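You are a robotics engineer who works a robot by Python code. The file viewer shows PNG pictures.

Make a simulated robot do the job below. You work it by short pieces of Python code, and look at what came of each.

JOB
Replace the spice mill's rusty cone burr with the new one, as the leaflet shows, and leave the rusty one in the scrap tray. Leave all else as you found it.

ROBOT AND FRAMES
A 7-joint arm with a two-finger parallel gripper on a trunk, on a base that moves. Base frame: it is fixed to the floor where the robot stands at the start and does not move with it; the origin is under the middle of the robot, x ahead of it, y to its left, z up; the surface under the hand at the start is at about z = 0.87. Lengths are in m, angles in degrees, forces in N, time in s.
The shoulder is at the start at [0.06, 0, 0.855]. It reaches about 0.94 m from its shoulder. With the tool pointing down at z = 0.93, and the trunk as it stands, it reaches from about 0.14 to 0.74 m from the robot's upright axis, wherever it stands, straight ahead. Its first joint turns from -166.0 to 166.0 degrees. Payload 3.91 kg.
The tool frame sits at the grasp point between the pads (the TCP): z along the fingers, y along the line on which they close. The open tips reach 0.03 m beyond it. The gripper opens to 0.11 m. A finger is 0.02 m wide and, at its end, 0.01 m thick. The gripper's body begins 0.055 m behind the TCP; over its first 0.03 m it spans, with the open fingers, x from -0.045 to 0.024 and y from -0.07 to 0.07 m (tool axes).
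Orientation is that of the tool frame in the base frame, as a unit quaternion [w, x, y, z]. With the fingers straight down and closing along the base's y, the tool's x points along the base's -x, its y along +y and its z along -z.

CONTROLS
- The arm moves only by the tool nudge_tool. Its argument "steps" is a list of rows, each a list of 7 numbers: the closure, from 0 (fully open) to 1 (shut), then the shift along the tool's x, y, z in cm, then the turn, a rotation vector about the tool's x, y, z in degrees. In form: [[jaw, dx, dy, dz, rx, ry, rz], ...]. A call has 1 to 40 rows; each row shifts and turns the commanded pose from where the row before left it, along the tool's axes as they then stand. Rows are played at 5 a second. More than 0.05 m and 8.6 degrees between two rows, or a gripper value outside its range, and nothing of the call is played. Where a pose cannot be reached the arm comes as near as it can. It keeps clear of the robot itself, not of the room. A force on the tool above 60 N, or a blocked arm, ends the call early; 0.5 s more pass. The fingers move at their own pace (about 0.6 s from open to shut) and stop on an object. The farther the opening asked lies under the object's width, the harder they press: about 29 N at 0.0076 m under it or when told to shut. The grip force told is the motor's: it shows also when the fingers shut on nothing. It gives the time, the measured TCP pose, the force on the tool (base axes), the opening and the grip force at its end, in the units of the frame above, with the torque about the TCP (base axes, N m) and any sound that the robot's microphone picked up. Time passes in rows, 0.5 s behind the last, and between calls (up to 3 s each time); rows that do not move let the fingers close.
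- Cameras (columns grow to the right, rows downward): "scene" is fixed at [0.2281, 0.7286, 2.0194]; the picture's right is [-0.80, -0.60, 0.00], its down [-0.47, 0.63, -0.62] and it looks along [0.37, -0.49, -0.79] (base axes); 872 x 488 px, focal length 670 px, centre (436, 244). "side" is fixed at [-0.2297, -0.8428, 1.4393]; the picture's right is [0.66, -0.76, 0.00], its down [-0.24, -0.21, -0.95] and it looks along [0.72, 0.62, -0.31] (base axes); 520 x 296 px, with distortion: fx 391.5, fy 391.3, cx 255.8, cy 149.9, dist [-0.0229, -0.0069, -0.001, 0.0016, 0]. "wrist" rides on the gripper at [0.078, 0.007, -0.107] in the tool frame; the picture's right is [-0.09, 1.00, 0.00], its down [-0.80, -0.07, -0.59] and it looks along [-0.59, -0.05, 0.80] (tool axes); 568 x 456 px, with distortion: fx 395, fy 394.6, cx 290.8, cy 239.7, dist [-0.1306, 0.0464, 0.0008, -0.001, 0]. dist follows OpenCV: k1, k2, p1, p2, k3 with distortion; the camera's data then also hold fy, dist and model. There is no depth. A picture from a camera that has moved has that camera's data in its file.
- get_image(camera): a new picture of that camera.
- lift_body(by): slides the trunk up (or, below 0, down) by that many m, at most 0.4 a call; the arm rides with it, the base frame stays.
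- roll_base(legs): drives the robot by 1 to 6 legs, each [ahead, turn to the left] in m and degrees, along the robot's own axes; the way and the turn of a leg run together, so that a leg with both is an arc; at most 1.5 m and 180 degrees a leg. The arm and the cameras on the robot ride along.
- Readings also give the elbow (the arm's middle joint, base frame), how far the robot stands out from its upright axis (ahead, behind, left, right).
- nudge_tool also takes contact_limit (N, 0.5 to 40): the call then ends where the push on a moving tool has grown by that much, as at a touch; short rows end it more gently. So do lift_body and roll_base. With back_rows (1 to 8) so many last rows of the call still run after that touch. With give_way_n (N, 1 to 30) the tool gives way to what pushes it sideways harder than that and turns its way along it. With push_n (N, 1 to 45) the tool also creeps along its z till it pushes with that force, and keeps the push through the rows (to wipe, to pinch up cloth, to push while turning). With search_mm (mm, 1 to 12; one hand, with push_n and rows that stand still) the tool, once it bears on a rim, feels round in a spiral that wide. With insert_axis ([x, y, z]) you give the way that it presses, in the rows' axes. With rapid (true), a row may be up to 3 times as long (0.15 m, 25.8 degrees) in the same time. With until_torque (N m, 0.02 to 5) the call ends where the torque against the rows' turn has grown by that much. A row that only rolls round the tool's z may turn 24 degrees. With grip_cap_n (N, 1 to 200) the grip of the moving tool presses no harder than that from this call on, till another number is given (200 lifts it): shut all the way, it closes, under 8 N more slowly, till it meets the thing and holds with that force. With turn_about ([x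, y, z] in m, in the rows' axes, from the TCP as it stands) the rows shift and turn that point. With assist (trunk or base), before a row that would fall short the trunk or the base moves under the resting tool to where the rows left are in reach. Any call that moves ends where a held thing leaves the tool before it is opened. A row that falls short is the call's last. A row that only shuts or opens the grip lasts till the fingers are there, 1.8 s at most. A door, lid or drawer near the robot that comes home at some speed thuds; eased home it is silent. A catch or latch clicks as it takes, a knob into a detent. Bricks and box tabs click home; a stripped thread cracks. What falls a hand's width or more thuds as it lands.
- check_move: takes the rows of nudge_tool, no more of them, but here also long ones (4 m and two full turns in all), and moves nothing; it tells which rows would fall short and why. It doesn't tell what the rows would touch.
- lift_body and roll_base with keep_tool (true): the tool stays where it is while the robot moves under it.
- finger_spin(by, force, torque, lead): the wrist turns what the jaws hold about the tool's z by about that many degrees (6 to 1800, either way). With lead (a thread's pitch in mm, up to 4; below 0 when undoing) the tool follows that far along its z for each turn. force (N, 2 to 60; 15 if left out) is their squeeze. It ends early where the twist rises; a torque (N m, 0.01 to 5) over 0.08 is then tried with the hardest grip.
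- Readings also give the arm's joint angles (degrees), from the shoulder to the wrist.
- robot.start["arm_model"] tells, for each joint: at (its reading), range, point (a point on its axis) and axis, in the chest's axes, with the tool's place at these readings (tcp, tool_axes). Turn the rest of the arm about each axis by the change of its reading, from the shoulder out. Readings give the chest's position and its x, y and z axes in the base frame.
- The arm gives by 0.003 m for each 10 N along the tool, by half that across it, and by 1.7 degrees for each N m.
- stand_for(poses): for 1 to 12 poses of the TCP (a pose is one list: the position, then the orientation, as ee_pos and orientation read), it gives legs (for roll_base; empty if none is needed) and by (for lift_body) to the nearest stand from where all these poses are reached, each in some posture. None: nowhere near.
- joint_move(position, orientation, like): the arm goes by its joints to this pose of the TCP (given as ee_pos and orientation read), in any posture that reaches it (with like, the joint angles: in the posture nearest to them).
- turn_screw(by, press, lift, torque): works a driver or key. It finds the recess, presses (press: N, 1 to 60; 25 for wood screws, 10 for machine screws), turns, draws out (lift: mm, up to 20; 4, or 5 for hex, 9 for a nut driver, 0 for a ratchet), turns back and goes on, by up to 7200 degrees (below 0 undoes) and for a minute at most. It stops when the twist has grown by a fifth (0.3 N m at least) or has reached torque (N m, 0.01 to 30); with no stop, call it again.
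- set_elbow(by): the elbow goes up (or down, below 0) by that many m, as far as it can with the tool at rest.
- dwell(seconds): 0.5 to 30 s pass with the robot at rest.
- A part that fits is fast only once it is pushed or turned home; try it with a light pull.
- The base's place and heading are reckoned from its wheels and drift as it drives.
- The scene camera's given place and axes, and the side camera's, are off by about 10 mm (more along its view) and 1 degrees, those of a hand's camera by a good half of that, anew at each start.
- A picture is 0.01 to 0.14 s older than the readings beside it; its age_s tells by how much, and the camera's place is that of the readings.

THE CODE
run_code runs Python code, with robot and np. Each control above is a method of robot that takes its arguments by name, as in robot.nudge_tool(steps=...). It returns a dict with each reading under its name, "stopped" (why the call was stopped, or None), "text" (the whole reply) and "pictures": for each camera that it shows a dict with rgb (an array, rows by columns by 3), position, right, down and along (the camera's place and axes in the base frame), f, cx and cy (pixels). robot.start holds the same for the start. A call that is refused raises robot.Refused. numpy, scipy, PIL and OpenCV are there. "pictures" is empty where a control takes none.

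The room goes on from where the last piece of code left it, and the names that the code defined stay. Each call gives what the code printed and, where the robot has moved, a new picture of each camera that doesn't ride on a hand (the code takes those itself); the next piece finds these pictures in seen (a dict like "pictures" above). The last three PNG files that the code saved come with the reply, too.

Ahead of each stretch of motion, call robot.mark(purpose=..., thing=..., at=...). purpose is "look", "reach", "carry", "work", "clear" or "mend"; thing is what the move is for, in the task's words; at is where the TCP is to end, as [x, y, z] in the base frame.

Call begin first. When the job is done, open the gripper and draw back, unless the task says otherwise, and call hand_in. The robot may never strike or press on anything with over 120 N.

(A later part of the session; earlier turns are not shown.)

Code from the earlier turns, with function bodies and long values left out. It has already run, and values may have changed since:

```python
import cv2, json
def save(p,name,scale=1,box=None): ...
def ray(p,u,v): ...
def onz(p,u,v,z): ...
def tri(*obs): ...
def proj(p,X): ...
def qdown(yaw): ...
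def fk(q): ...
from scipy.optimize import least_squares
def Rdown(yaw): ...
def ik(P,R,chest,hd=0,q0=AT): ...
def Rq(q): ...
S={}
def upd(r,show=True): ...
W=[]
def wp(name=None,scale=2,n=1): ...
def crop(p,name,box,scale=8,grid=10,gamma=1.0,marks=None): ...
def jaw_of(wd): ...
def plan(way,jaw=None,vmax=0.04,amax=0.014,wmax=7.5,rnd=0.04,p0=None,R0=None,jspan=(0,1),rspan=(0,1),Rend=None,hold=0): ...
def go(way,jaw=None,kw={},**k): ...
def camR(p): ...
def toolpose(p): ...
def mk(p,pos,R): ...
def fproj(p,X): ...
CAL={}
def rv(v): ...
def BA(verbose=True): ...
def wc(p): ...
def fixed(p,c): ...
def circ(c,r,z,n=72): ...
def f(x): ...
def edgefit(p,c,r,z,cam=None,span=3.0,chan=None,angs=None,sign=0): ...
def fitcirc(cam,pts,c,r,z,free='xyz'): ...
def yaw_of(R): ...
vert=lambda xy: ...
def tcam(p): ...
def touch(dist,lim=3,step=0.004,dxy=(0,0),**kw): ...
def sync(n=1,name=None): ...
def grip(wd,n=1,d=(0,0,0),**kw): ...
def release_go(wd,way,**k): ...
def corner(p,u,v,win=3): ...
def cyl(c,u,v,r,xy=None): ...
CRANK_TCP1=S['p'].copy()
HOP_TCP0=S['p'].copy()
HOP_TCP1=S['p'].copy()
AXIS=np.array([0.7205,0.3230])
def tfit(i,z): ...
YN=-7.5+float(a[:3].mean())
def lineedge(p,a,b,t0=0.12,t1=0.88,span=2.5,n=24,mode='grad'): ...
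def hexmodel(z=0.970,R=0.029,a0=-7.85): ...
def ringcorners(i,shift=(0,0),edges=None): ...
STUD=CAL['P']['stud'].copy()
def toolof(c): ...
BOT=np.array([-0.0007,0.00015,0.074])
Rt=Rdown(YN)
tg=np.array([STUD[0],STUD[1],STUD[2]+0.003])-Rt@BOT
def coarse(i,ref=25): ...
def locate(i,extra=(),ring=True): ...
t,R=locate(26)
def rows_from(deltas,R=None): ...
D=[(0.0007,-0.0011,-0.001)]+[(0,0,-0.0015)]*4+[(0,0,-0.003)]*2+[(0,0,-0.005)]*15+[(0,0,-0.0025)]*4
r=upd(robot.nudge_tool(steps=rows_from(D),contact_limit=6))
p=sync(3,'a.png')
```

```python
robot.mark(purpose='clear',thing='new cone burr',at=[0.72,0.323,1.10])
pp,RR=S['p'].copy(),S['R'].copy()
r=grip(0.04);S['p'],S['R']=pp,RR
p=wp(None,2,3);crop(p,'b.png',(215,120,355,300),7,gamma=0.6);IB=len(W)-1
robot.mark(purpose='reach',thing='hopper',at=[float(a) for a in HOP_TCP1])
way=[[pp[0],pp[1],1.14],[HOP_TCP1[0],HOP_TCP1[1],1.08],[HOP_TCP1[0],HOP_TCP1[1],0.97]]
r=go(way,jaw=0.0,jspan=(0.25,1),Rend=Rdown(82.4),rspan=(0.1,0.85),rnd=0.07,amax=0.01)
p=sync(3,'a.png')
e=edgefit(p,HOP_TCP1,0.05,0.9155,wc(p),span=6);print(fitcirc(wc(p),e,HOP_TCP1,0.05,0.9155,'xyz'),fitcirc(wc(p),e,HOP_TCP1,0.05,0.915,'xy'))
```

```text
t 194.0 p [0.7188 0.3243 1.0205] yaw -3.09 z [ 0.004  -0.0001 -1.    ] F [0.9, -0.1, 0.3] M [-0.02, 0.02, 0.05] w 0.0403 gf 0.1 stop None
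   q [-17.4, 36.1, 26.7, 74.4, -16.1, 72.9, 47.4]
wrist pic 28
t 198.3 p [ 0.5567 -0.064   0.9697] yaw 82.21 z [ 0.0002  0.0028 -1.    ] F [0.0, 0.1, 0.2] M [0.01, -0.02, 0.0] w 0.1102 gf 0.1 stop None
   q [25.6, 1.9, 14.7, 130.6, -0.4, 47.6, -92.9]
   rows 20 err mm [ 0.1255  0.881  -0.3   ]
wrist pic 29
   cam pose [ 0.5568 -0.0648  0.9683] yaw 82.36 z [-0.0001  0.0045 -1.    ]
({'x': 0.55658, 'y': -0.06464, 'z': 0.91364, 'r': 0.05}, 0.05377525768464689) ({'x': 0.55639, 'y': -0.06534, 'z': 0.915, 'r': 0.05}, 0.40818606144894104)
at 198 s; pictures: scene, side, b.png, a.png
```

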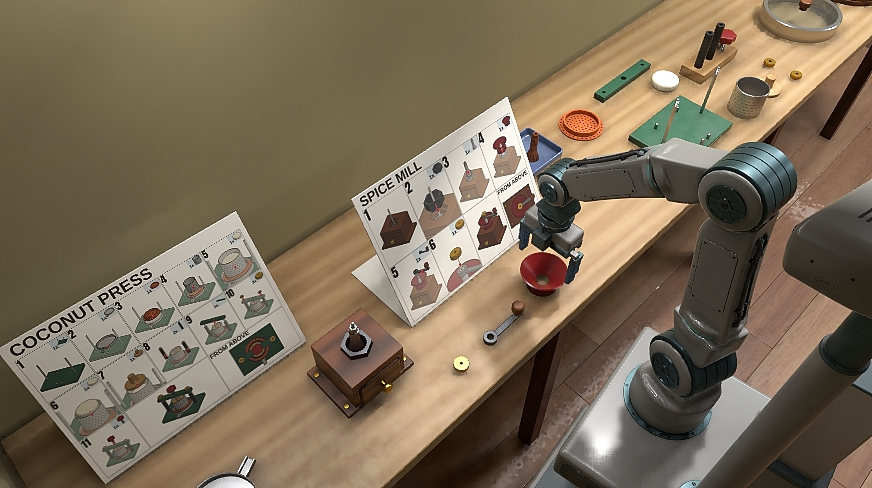

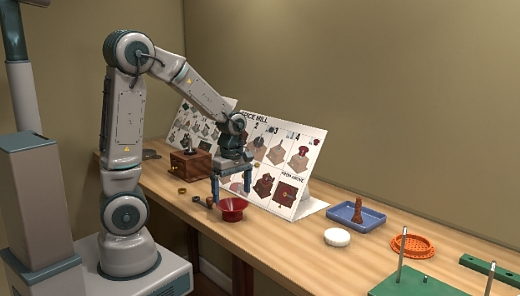

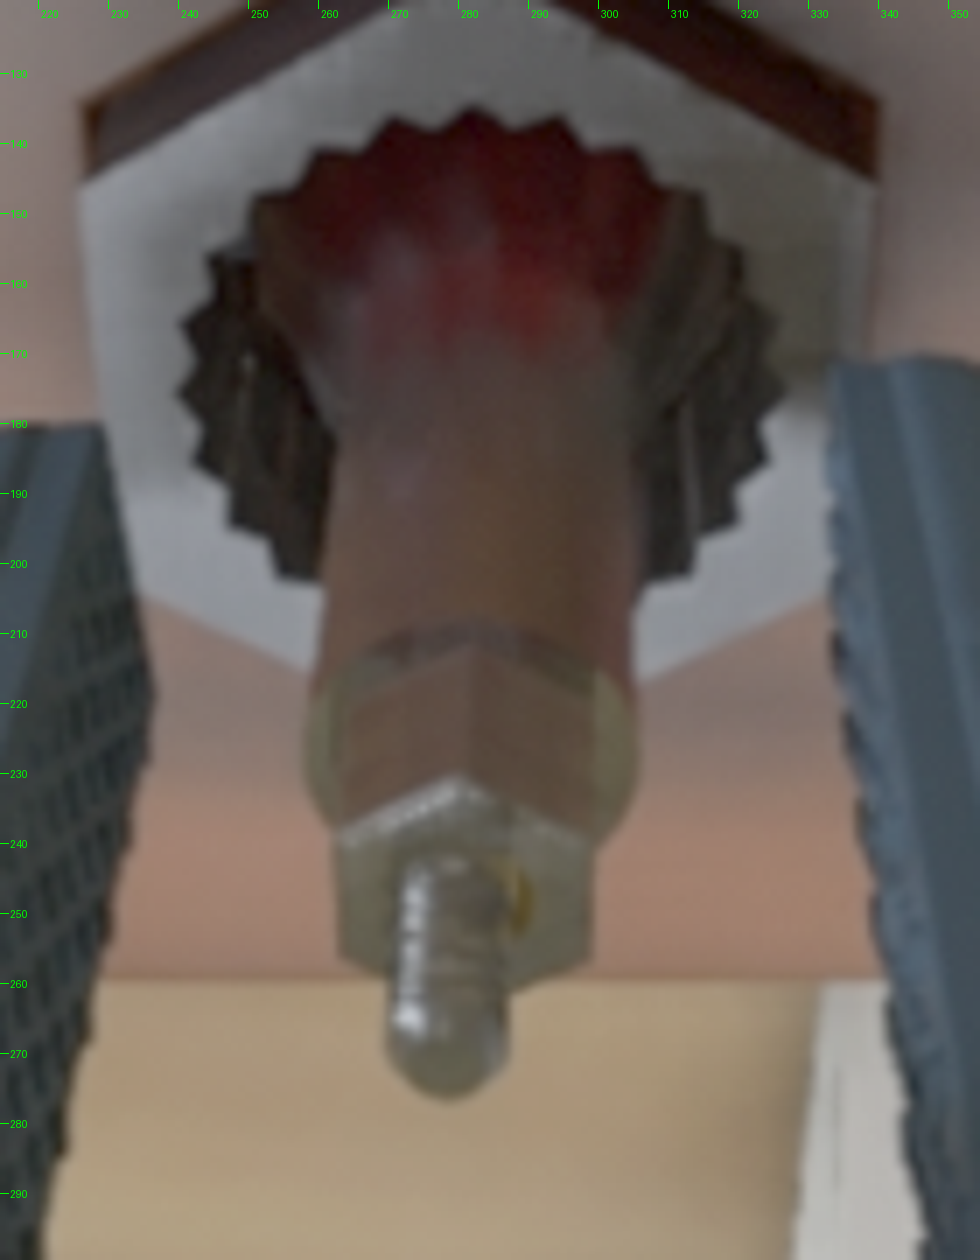

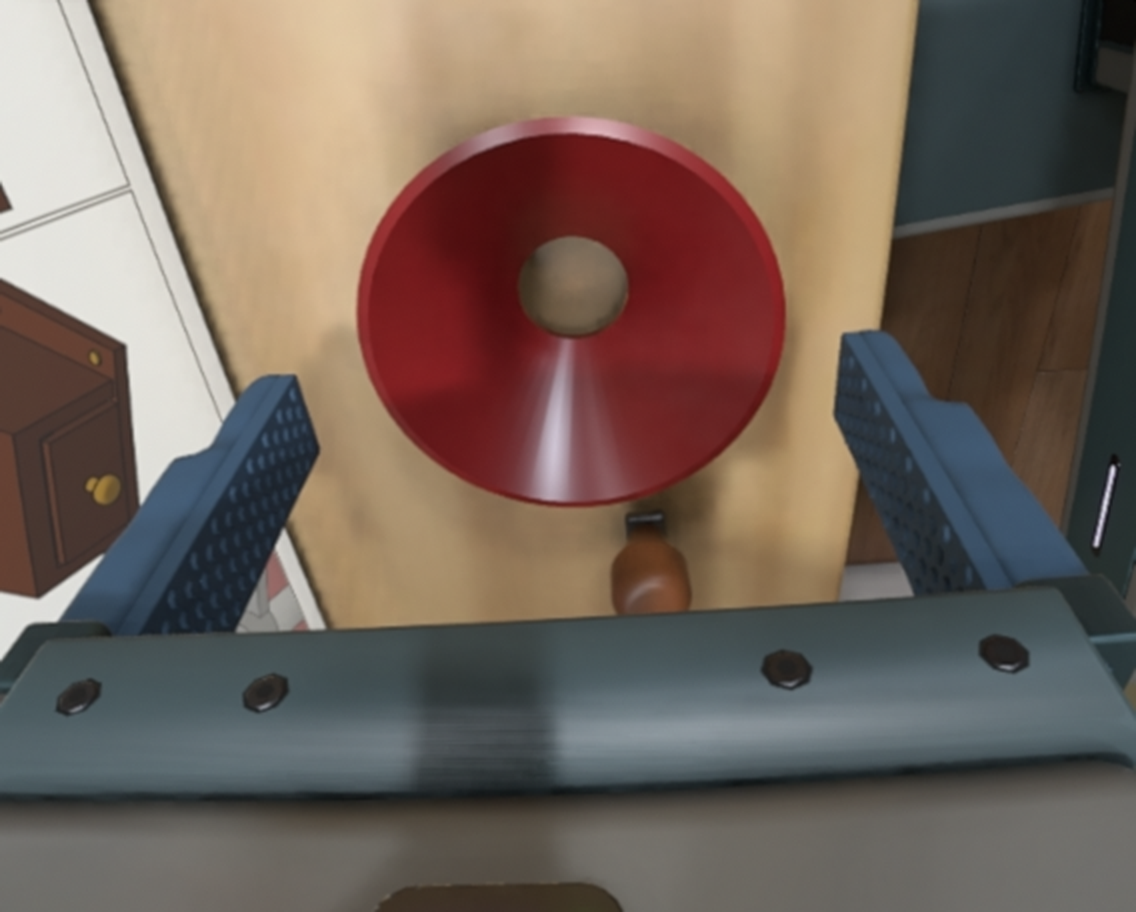

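```python
S['p']=toolpose(W[29])[0]
r=go([[0.5566,-0.0650,0.9302]],Rend=Rdown(82.4),vmax=0.015,amax=0.007)
r=grip(0.093,2)
p=sync(2)
def hopfit(i):
    ct=tcam(W[i]);e=edgefit(W[i],[0,0],0.05,0.0165,ct,span=6,angs=[a for a in range(0,360,4) if abs(abs(a-180)-90)>14])
    a=fitcirc(ct,e,[0,0],0.05,0.0165,'xyz')
    o,d=ray(ct,284.5,177.5);return a
print(hopfit(15),hopfit(16),hopfit(len(W)-1))
robot.mark(purpose='carry',thing='hopper',at=[float(a) for a in HOP_TCP0])
way=[[S['p'][0],S['p'][1],1.07],[0.65,0.21,1.15],[AXIS[0],AXIS[1],1.15],[AXIS[0],AXIS[1],1.108]]
r=go(way,Rend=Rdown(82.4),rnd=0.08,vmax=0.035,amax=0.007,hold=1)
p=sync(4,'a.png');print(hopfit(len(W)-1))
crop(p,'b.png',(170,0,400,220),5,gamma=0.7,marks=fproj(wc(p),[STUD,*[CAL['P'][k] for k in 'ABCD'],*hexmodel()]))
```

```text
t 199.6 p [ 0.5565 -0.0651  0.9318] yaw 82.21 z [ 0.0017  0.0041 -1.    ] F [-0.4, -0.5, -0.6] M [0.0, 0.02, 0.0] w 0.1102 gf 0.2 stop None
   q [25.0, 6.2, 14.5, 133.5, -2.1, 40.5, -91.2]
   rows 5 err mm [-0.1 -0.1  1.6]
t 200.4 p [ 0.5566 -0.065   0.932 ] yaw 82.30 z [-0.0043 -0.0011 -1.    ] F [-0.6, -0.2, -0.5] M [0.0, -0.01, -0.02] w 0.0995 gf 23.4 stop None
   q [24.7, 6.4, 14.5, 133.4, -2.6, 40.8, -90.5]
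wrist pic 30
   cam pose [ 0.5559 -0.0652  0.9319] yaw 82.45 z [-0.0035 -0.0025 -1.    ]
({'x': -0.00088, 'y': 0.0, 'z': 0.0165, 'r': 0.05}, 0.07148075762970427) ({'x': -0.00091, 'y': -1e-05, 'z': 0.01648, 'r': 0.05}, 0.07572316316489455) ({'x': -0.00057, 'y': 1e-05, 'z': 0.01607, 'r': 0.05}, 0.06382646843361428)
t 205.1 p [0.72   0.3248 1.107 ] yaw 82.30 z [ 0.  0. -1.] F [-0.6, -0.9, -1.2] M [-0.01, 0.02, 0.01] w 0.0991 gf 23.3 stop None
   q [-14.5, 36.4, 35.8, 61.9, -20.3, 87.4, -36.6]
   rows 23 err mm [-0.5  1.8 -1. ]
wrist pic 31
   cam pose [0.7217 0.3252 1.1058] yaw 82.31 z [-0.001   0.0003 -1.    ]
({'x': -0.00049, 'y': -1e-05, 'z': 0.01601, 'r': 0.05}, 0.06906195205196725)
at 205 s; pictures: scene, side, a.png, b.png
```

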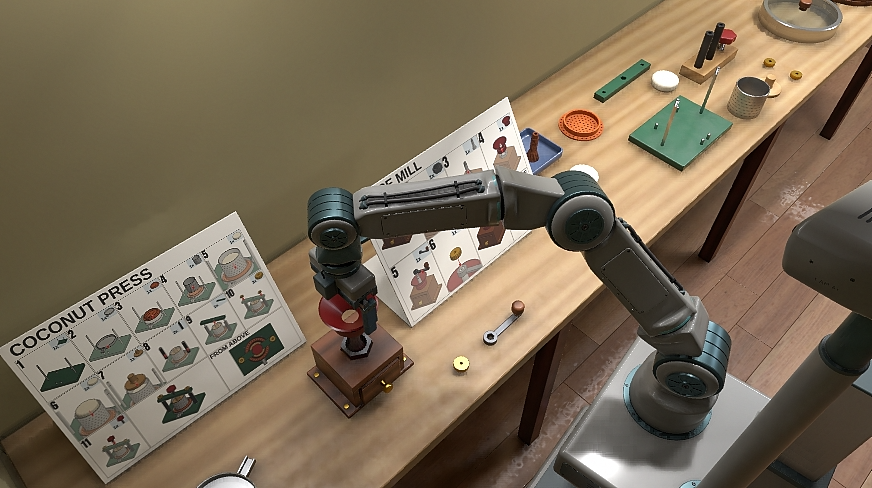

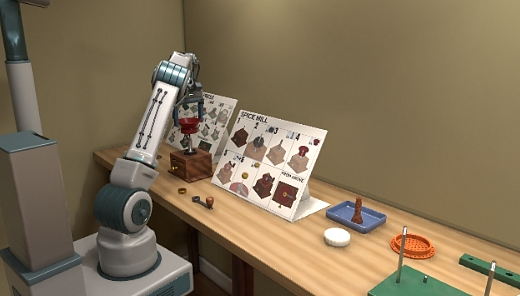

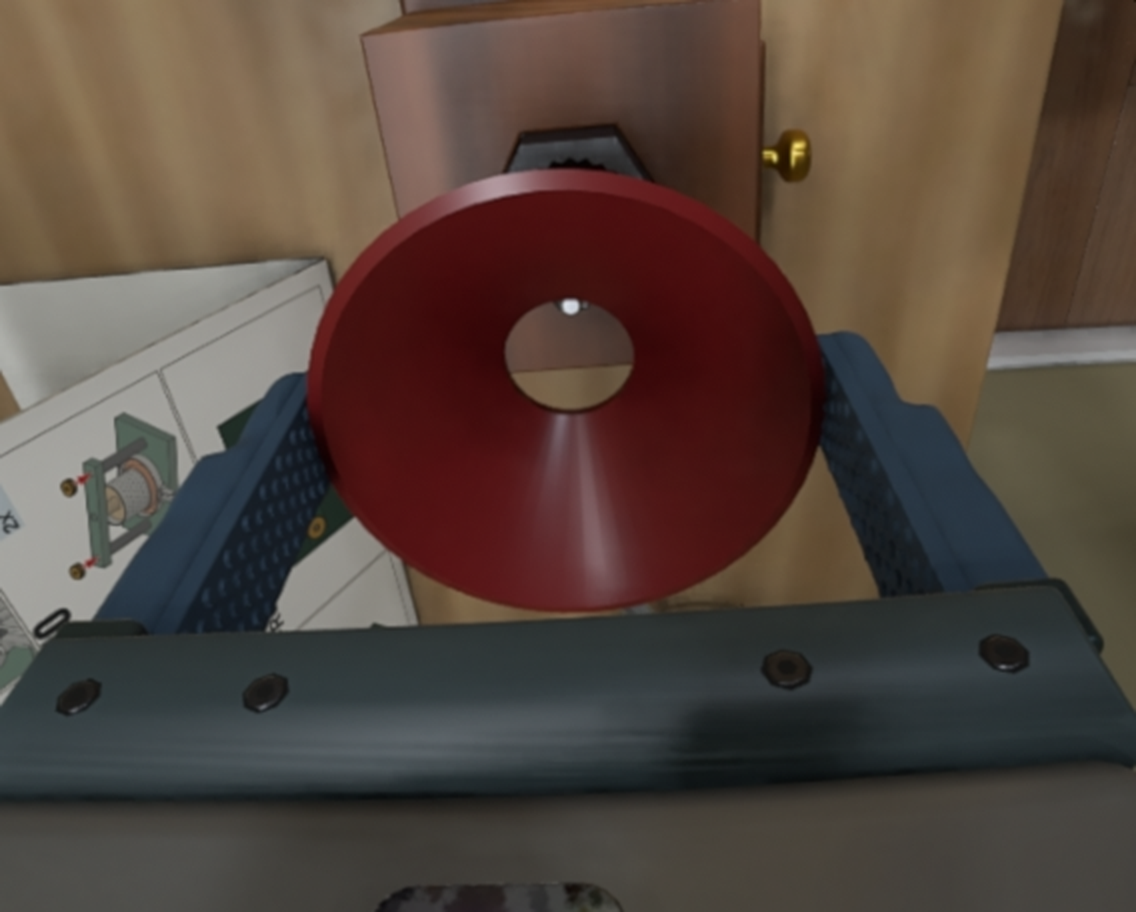

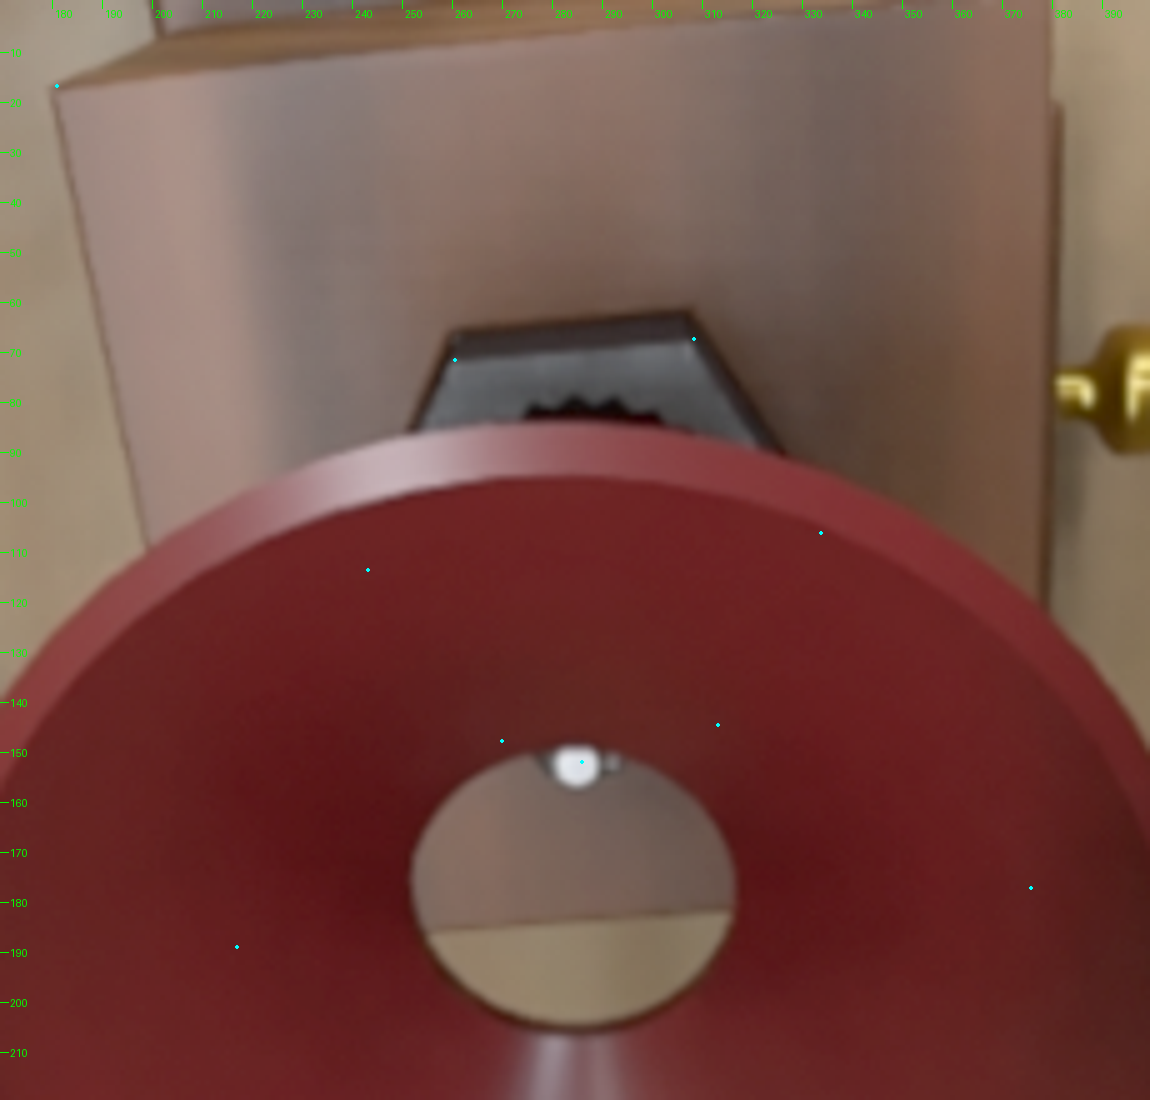

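```python
HM=hexmodel()
t,R=locate(31,[(STUD,285.0,152.7,.3),(CAL['P']['C'],180.2,17.7,.6),(HM[2],260.3,71.7,.6),(HM[1],307.6,67.6,.6)],ring=False)
HB=np.array([-0.0005,0,0.0615])
Rt=Rdown(82.35);tg=np.array([AXIS[0],AXIS[1],0.975])-Rt@HB
r=go([[tg[0],tg[1],1.08],tg],Rend=Rt,vmax=0.014,amax=0.005,hold=1,rnd=0.01)
p=sync(4,'a.png');print(hopfit(len(W)-1))
crop(p,'b.png',(230,150,340,280),8,gamma=0.7,marks=fproj(wc(p),[STUD]))
crop(p,'c.png',(120,0,430,90),4,gamma=0.7,marks=fproj(wc(p),[CAL['P'][k] for k in 'ABCD']))
```

```text
located [0.7211 0.3249 1.106 ] z [-0.0009  0.0004 -1.    ] yaw 82.31 res 0.8
t 207.4 p [0.7202 0.3224 1.0367] yaw 82.30 z [ 0.  0. -1.] F [-0.4, -0.5, -1.7] M [0.02, 0.0, 0.03] w 0.0991 gf 22.9 stop None
   q [-12.9, 37.1, 34.8, 72.5, -20.7, 76.6, -35.3]
   rows 9 err mm [-0.2334 -0.1045  0.2   ]
wrist pic 32
   cam pose [0.7206 0.3221 1.0358] yaw 82.27 z [-0.0002 -0.0007 -1.    ]
({'x': -0.00049, 'y': 3e-05, 'z': 0.01602, 'r': 0.05}, 0.05969710014811294)
at 207 s; pictures: scene, side, a.png, b.png, c.png
```

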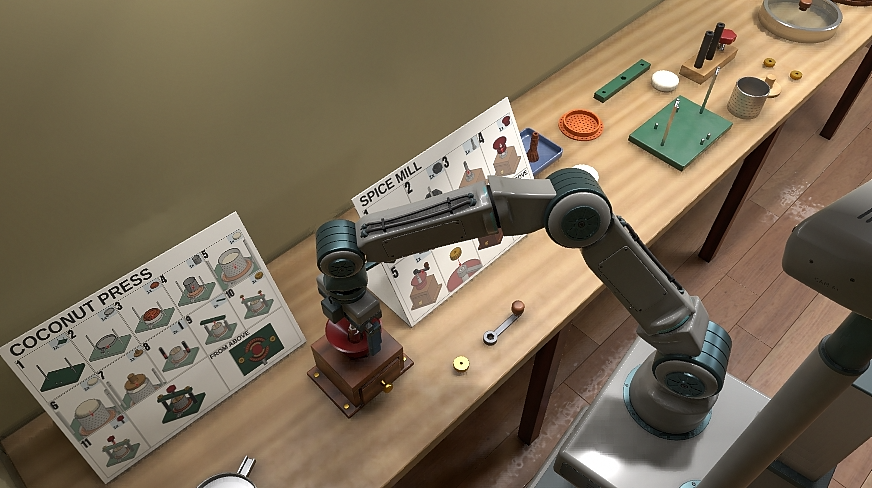

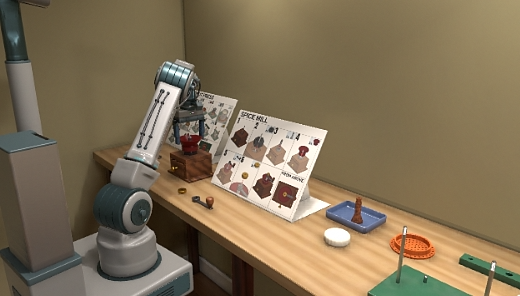

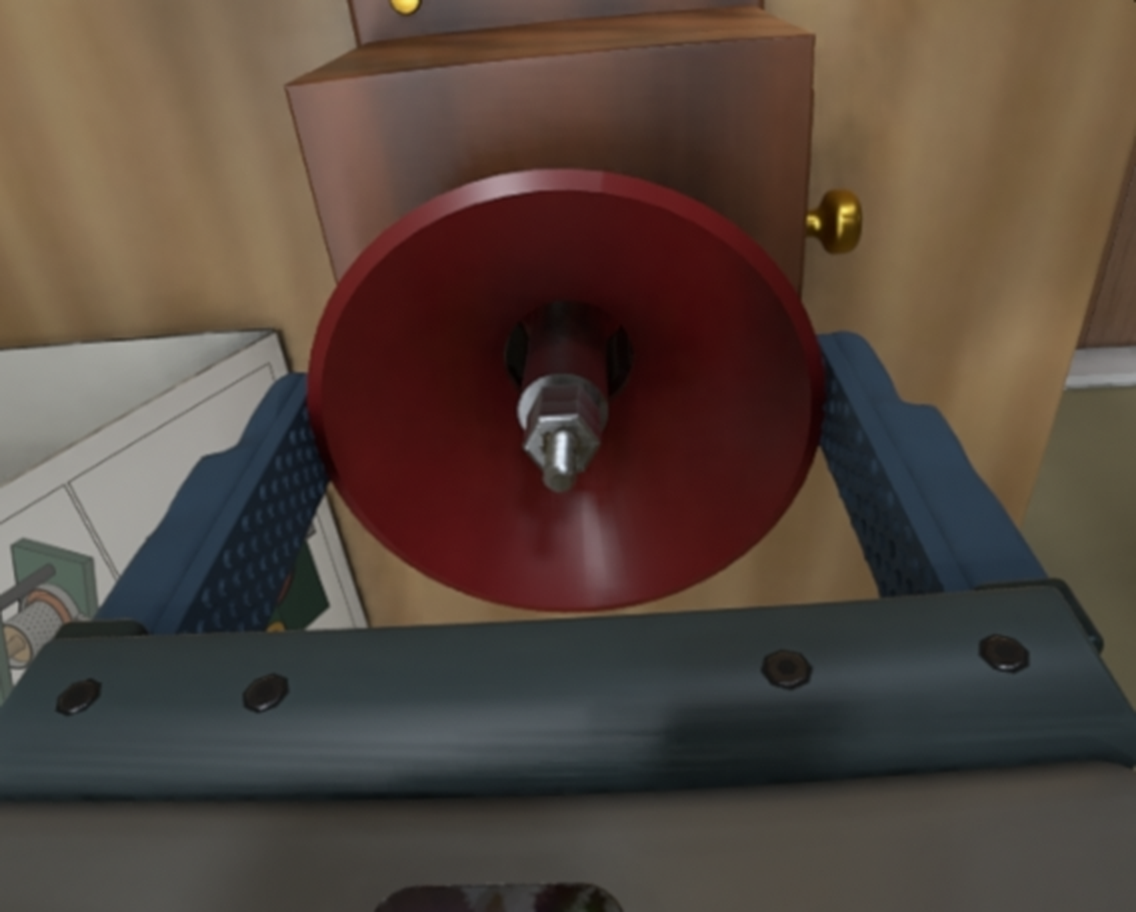

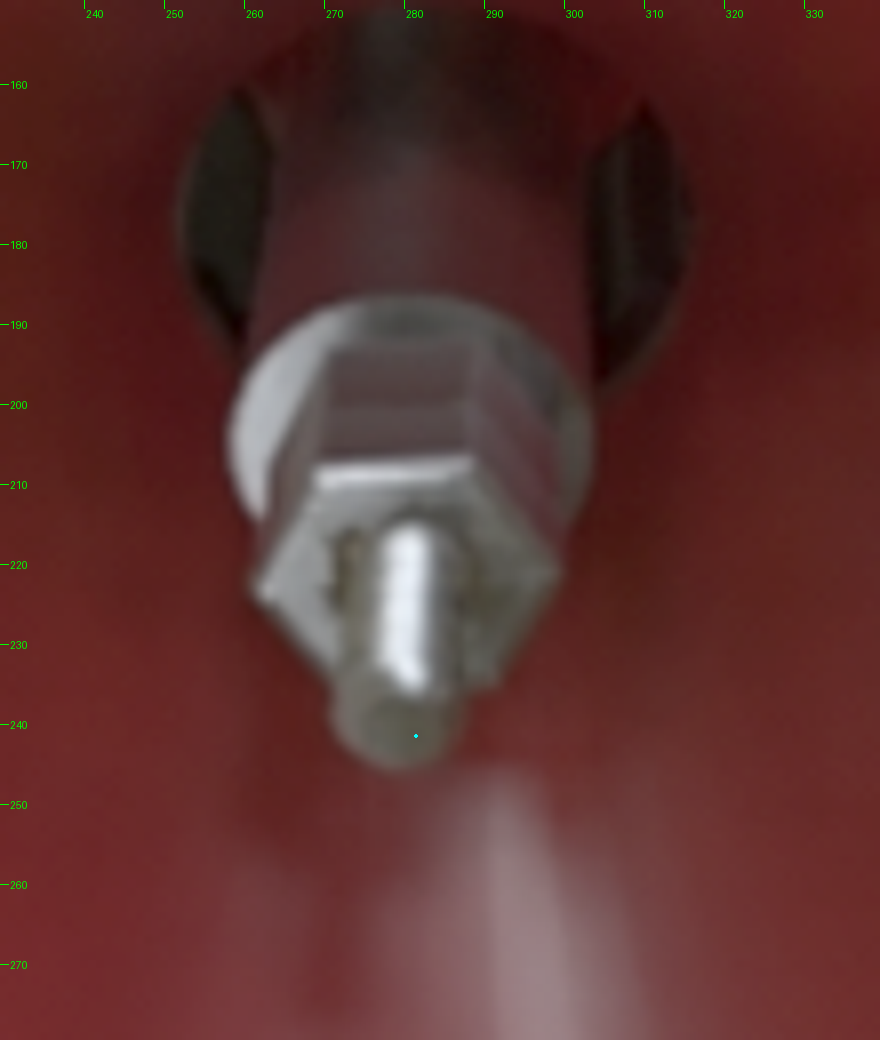

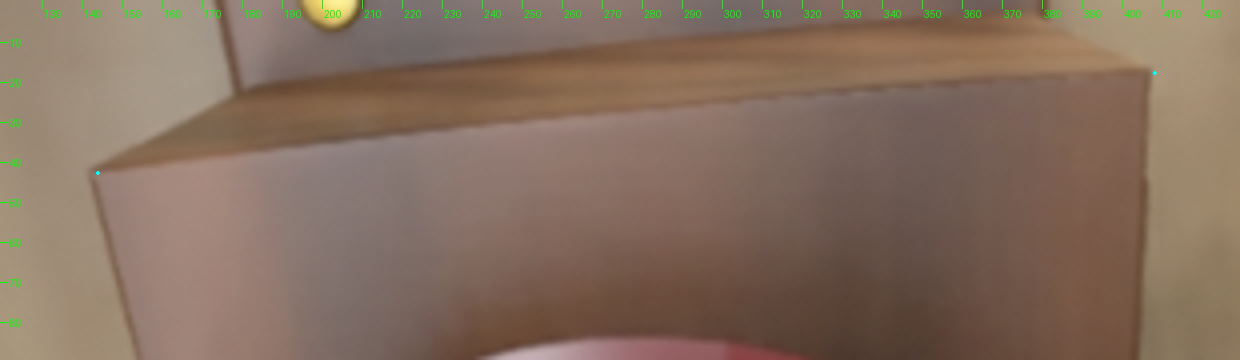

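```python
t,R=locate(32,[(STUD,279.3,241.0,.4),(CAL['P']['C'],142.9,42.2,.5),(CAL['P']['A'],406.5,17.0,.5)],ring=False)
off=t+R@HB-np.array([AXIS[0],AXIS[1],0.958]);print('off mm',off*1000)
D=[(-off[0],-off[1],-0.001)]+[(0,0,-0.002)]*10
r=upd(robot.nudge_tool(steps=rows_from(D),contact_limit=5));print(r['stopped'],'sound' in r['text'])
p=sync(3,'a.png');print(hopfit(len(W)-1))
crop(p,'b.png',(230,150,340,290),7,gamma=0.7,marks=fproj(wc(p),[STUD]))
```

```text
located [0.7199 0.3224 1.0361] z [-0.0001 -0.0006 -1.    ] yaw 82.28 res 0.7
off mm [-0.5041 -0.1502 16.5706]
t 210.3 p [0.7215 0.3232 1.019 ] yaw 82.30 z [-0.0028  0.0002 -1.    ] F [2.5, 1.3, -2.1] M [0.03, 0.14, 0.03] w 0.0991 gf 22.9 stop stopped in row 11: the force on the tool changed by as much as was asked; the commanded pose now lies on the row's line, as far along as the tool got
   q [-12.8, 37.8, 34.5, 74.1, -21.0, 74.3, -35.0]
stopped in row 11: the force on the tool changed by as much as was asked; the commanded pose now lies on the row's line, as far along as the tool got False
wrist pic 33
   cam pose [0.7211 0.3232 1.0198] yaw 82.27 z [-0.0016  0.0013 -1.    ]
({'x': -0.00048, 'y': 4e-05, 'z': 0.01601, 'r': 0.05}, 0.05535893862380556)
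at 210 s; pictures: scene, side, a.png, b.png
```

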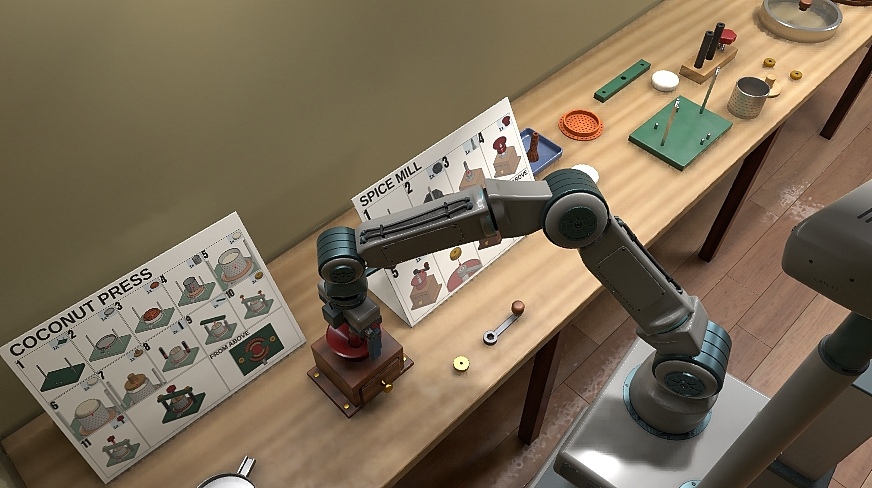

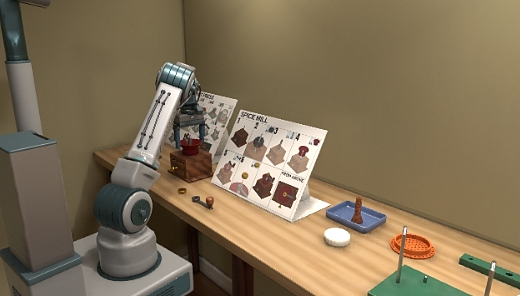

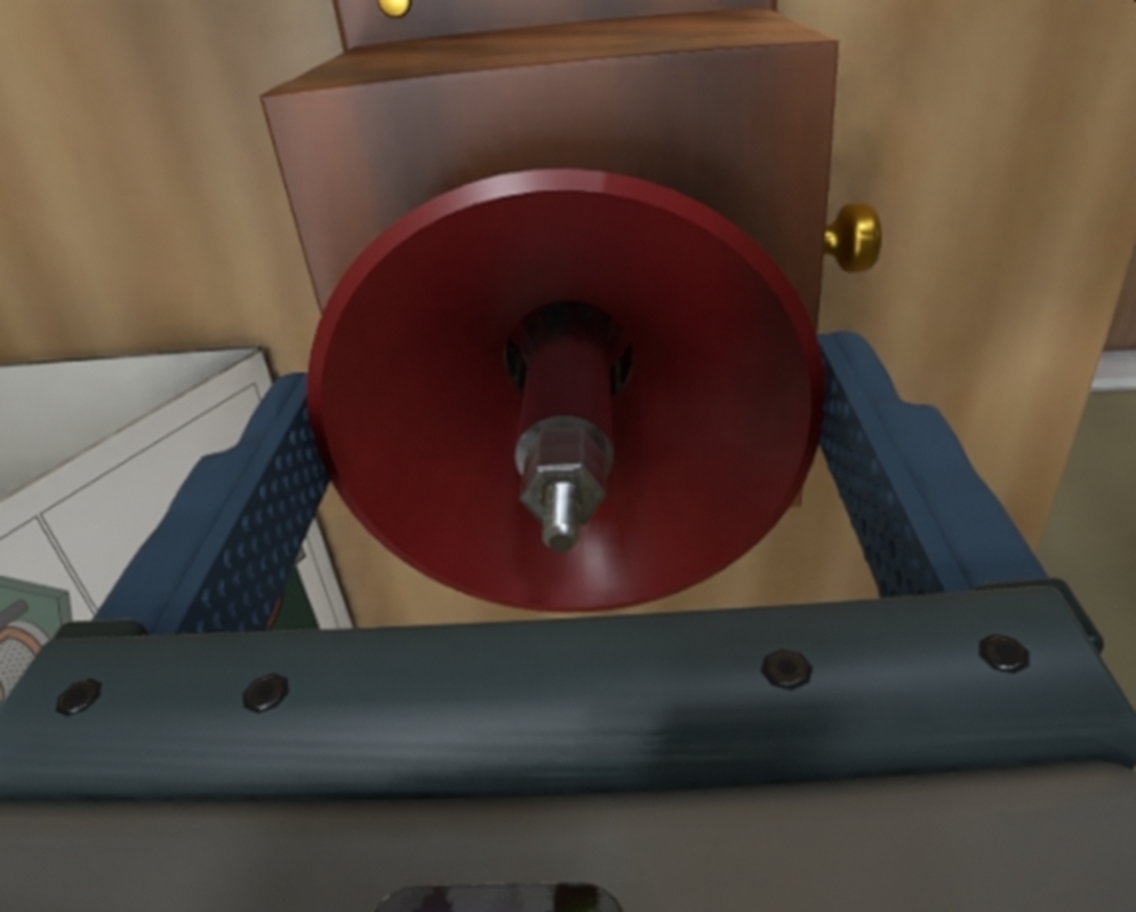

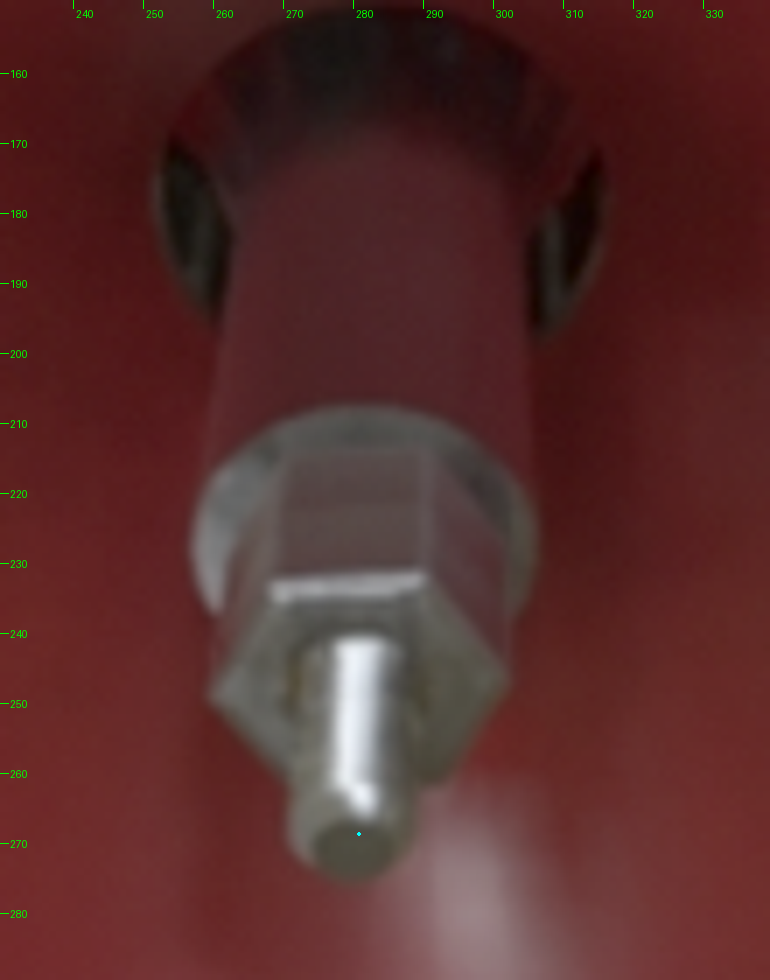

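```python
crop(W[3],'a.png',(50,150,270,265),6,gamma=0.6)
crop(W[4],'b.png',(300,120,535,225),6,gamma=0.6)
a=np.concatenate([W[10]['rgb'][0:245,180:340],W[11]['rgb'][0:245,180:340],W[13]['rgb'][0:245,180:340]],1)
crop({'rgb':a},'c.png',(0,0,480,245),3,gamma=0.7,grid=20)
```

```text
at 210 s; pictures: a.png, b.png, c.png
```

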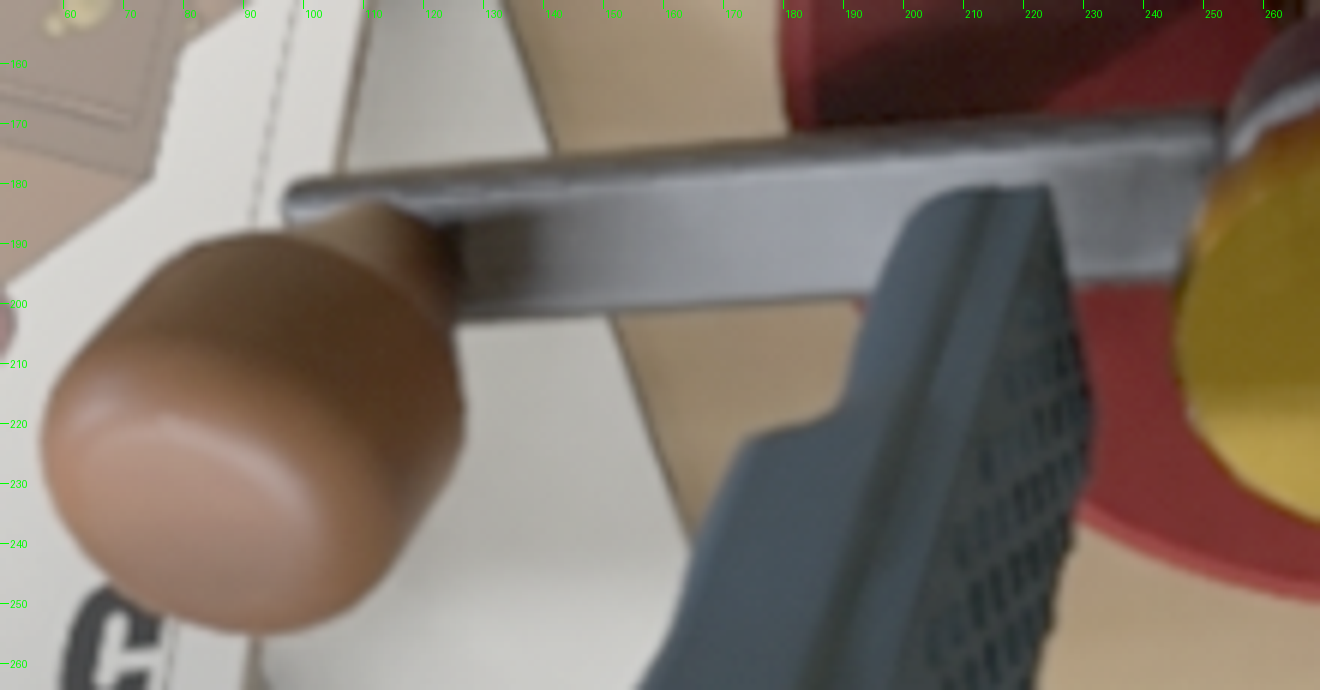

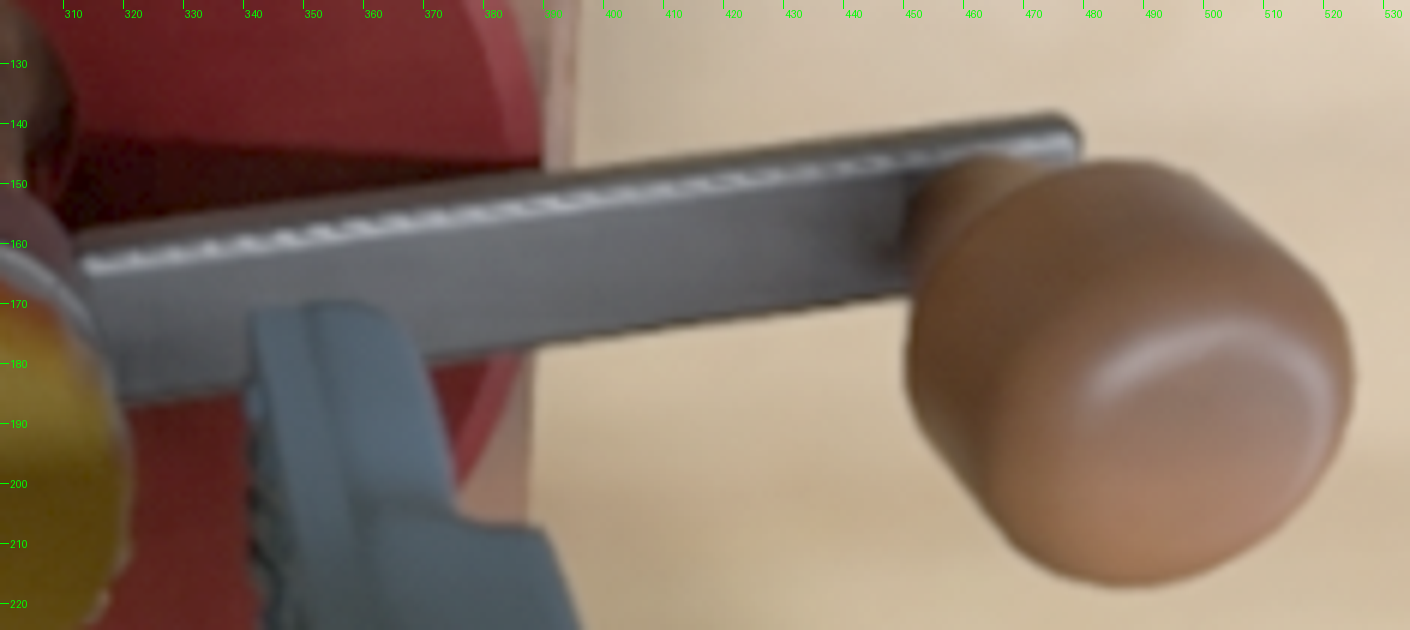

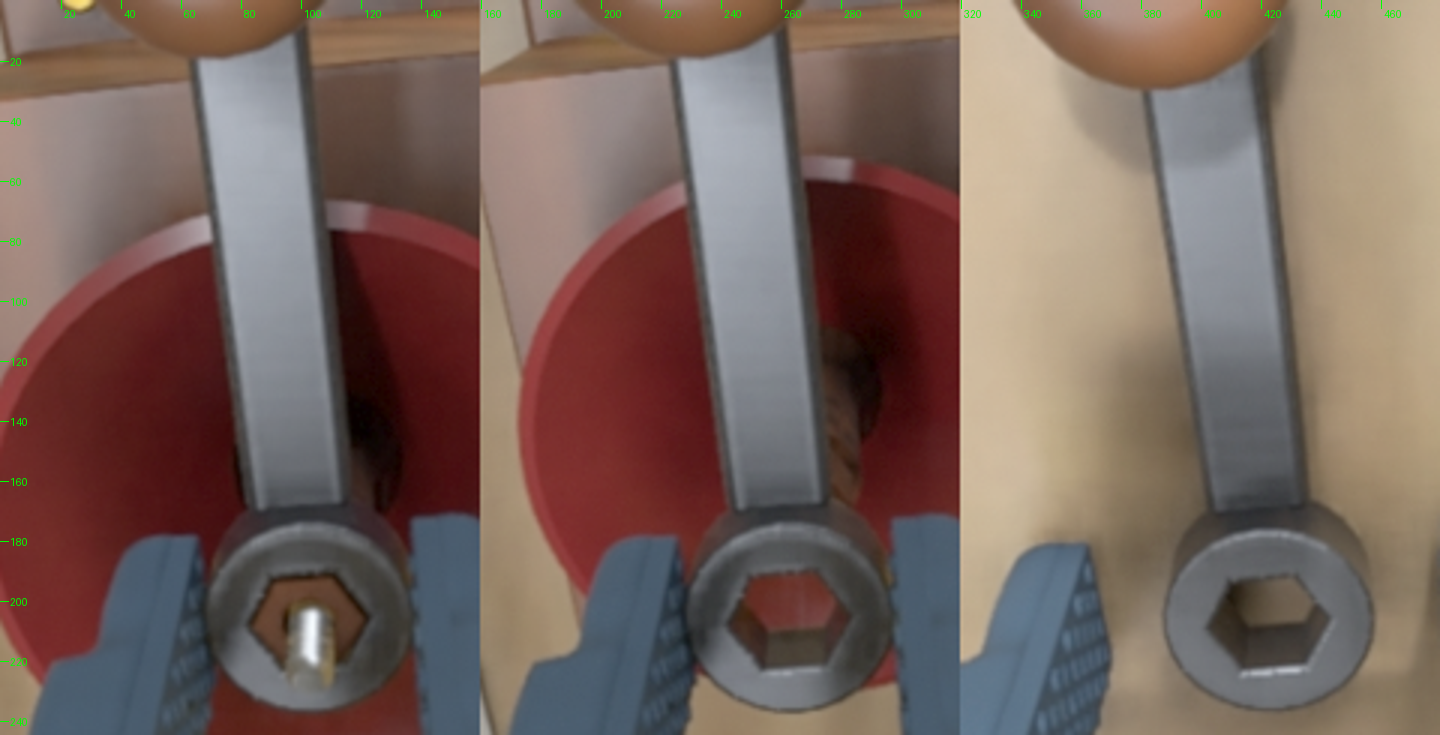

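```python
def plane(c,a,b):
    o,d1=ray(c,*a);_,d2=ray(c,*b);n=np.cross(d1,d2);n/=np.linalg.norm(n);return n,o
def midplane(c,e1,e2):
    n1,o=plane(c,*e1);n2,_=plane(c,*e2);n2*=np.sign(n1@n2);n=n1+n2;return n/np.linalg.norm(n),o
n3,o3=midplane(wc(3),((105,178.6),(245,167.3)),((128,203.0),(243,196.3)))
n4,o4=midplane(wc(4),((320,157.0),(470,138.4)),((322,187.2),(448,169.0)))
d=np.cross(n3,n4);d/=np.linalg.norm(d);d*=-np.sign(d[1]);print('dir',d,'pitch',np.degrees(np.arcsin(d[2])),'az',np.degrees(np.arctan2(d[1],d[0])))
for y in (0.305,0.245): print(np.linalg.solve([n3,n4,[0,1,0]],[n3@o3,n4@o4,y]))
print('knob top',tri((wc(3),86.5,237.5),(wc(4),497,194),(wc(2),146.5,156.5)))
# knob as a sphere-like outline in the tool frame: pitch change between pictures 10 and 13
ct=CAL['C']['tool']
K0=np.array([0.083-0.0125,0,-0.003]);piv=np.array([0,0,0.026])
for th in range(-1,7):
    Rk=rv(np.radians([0,th,0]));print(th,fproj(ct,piv+Rk@(K0-piv))[0])
# arm width along its length, in the tool frame (a level arm has the same width all along)
for i in (11,13):
    out=[]
    l1=lineedge(W[i],(245.3,35) if i==11 else (241,35),(259.5,150) if i==11 else (259.5,150),0,1,2.5);l2=lineedge(W[i],(284,35) if i==11 else (280,35),(295,150) if i==11 else (293.5,150),0,1,2.5)
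    u=lambda l,v:-(l[1]*v+l[2])/l[0]
    n1,_=plane(ct,(u(l1,35),35),(u(l1,150),150));n2,_=plane(ct,(u(l2,35),35),(u(l2,150),150));d=np.cross(n1,n2);d/=np.linalg.norm(d);d*=np.sign(d[0])
    print(i,[round(u(l,v),1) for l in (l1,l2) for v in (35,150)],d,np.degrees(np.arcsin(-d[2])))
```

```text
dir [-0.1185 -0.9891 -0.0873] pitch -5.0060164301857935 az -96.82970191704777
[0.7181 0.305  1.0143]
[0.7109 0.245  1.009 ]
knob top (array([0.7106, 0.2411, 1.0461]), [0.0008, 0.0002, 0.001])
-1 [252.1579  19.1581]
0 [251.9739  21.8144]
1 [251.8021  24.6023]
2 [251.643   27.5228]
3 [251.497   30.5768]
4 [251.3646  33.765 ]
5 [251.2463  37.0878]
6 [251.1426  40.5456]
11 [np.float64(247.8), np.float64(259.0), np.float64(284.4), np.float64(298.2)] [ 0.7272 -0.0498  0.6847] -43.20916510389242
13 [np.float64(239.7), np.float64(261.9), np.float64(277.7), np.float64(296.3)] [ 0.9815 -0.0747  0.1764] -10.161165680848018
at 210 s; pictures: none, as the robot has not moved
```

```python
robot.mark(purpose='clear',thing='hopper',at=[0.72,0.323,1.09])
pp,RR=S['p'].copy(),S['R'].copy()
r=grip(0.11);S['p'],S['R']=pp,RR
p=wp(None,2,3);print(hopfit(len(W)-1));IH=len(W)-1
robot.mark(purpose='reach',thing='crank',at=[0.564,0.1153,0.9025])
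way=[[pp[0],pp[1],1.125],[CRANK_TCP1[0],CRANK_TCP1[1],1.07],[CRANK_TCP1[0],CRANK_TCP1[1],0.935]]
r=go(way,jaw=jaw_of(0.046),jspan=(0.3,1),Rend=Rdown(82.4),rnd=0.06,amax=0.01,hold=1)
p=sync(3,'a.png')
crop(p,'b.png',(225,110,345,230),8,gamma=0.7)
crop(W[13],'c.png',(225,140,345,260),8,gamma=0.7)
```

```text
t 210.8 p [0.7202 0.3227 1.02  ] yaw 82.30 z [-0.0028  0.0002 -1.    ] F [0.7, 0.1, 0.4] M [0.01, 0.01, 0.01] w 0.11 gf 0.0 stop None
   q [-12.7, 37.7, 34.5, 74.3, -21.0, 74.3, -35.1]
wrist pic 34
({'x': -0.00178, 'y': 3e-05, 'z': 0.01581, 'r': 0.05}, 0.07525025518059433)
t 214.3 p [0.5651 0.1105 0.9362] yaw 82.54 z [ 0.007  -0.0019 -1.    ] F [1.1, -0.9, -0.7] M [-0.01, -0.02, -0.03] w 0.046 gf 0.0 stop None
   q [10.5, 9.3, 31.4, 129.9, -7.6, 42.1, -56.4]
   rows 17 err mm [ 1.1307 -4.8164  1.2   ]
wrist pic 35
   cam pose [0.5648 0.1116 0.9347] yaw 82.71 z [ 0.0073 -0.0013 -1.    ]
at 214 s; pictures: scene, side, a.png, b.png, c.png
```

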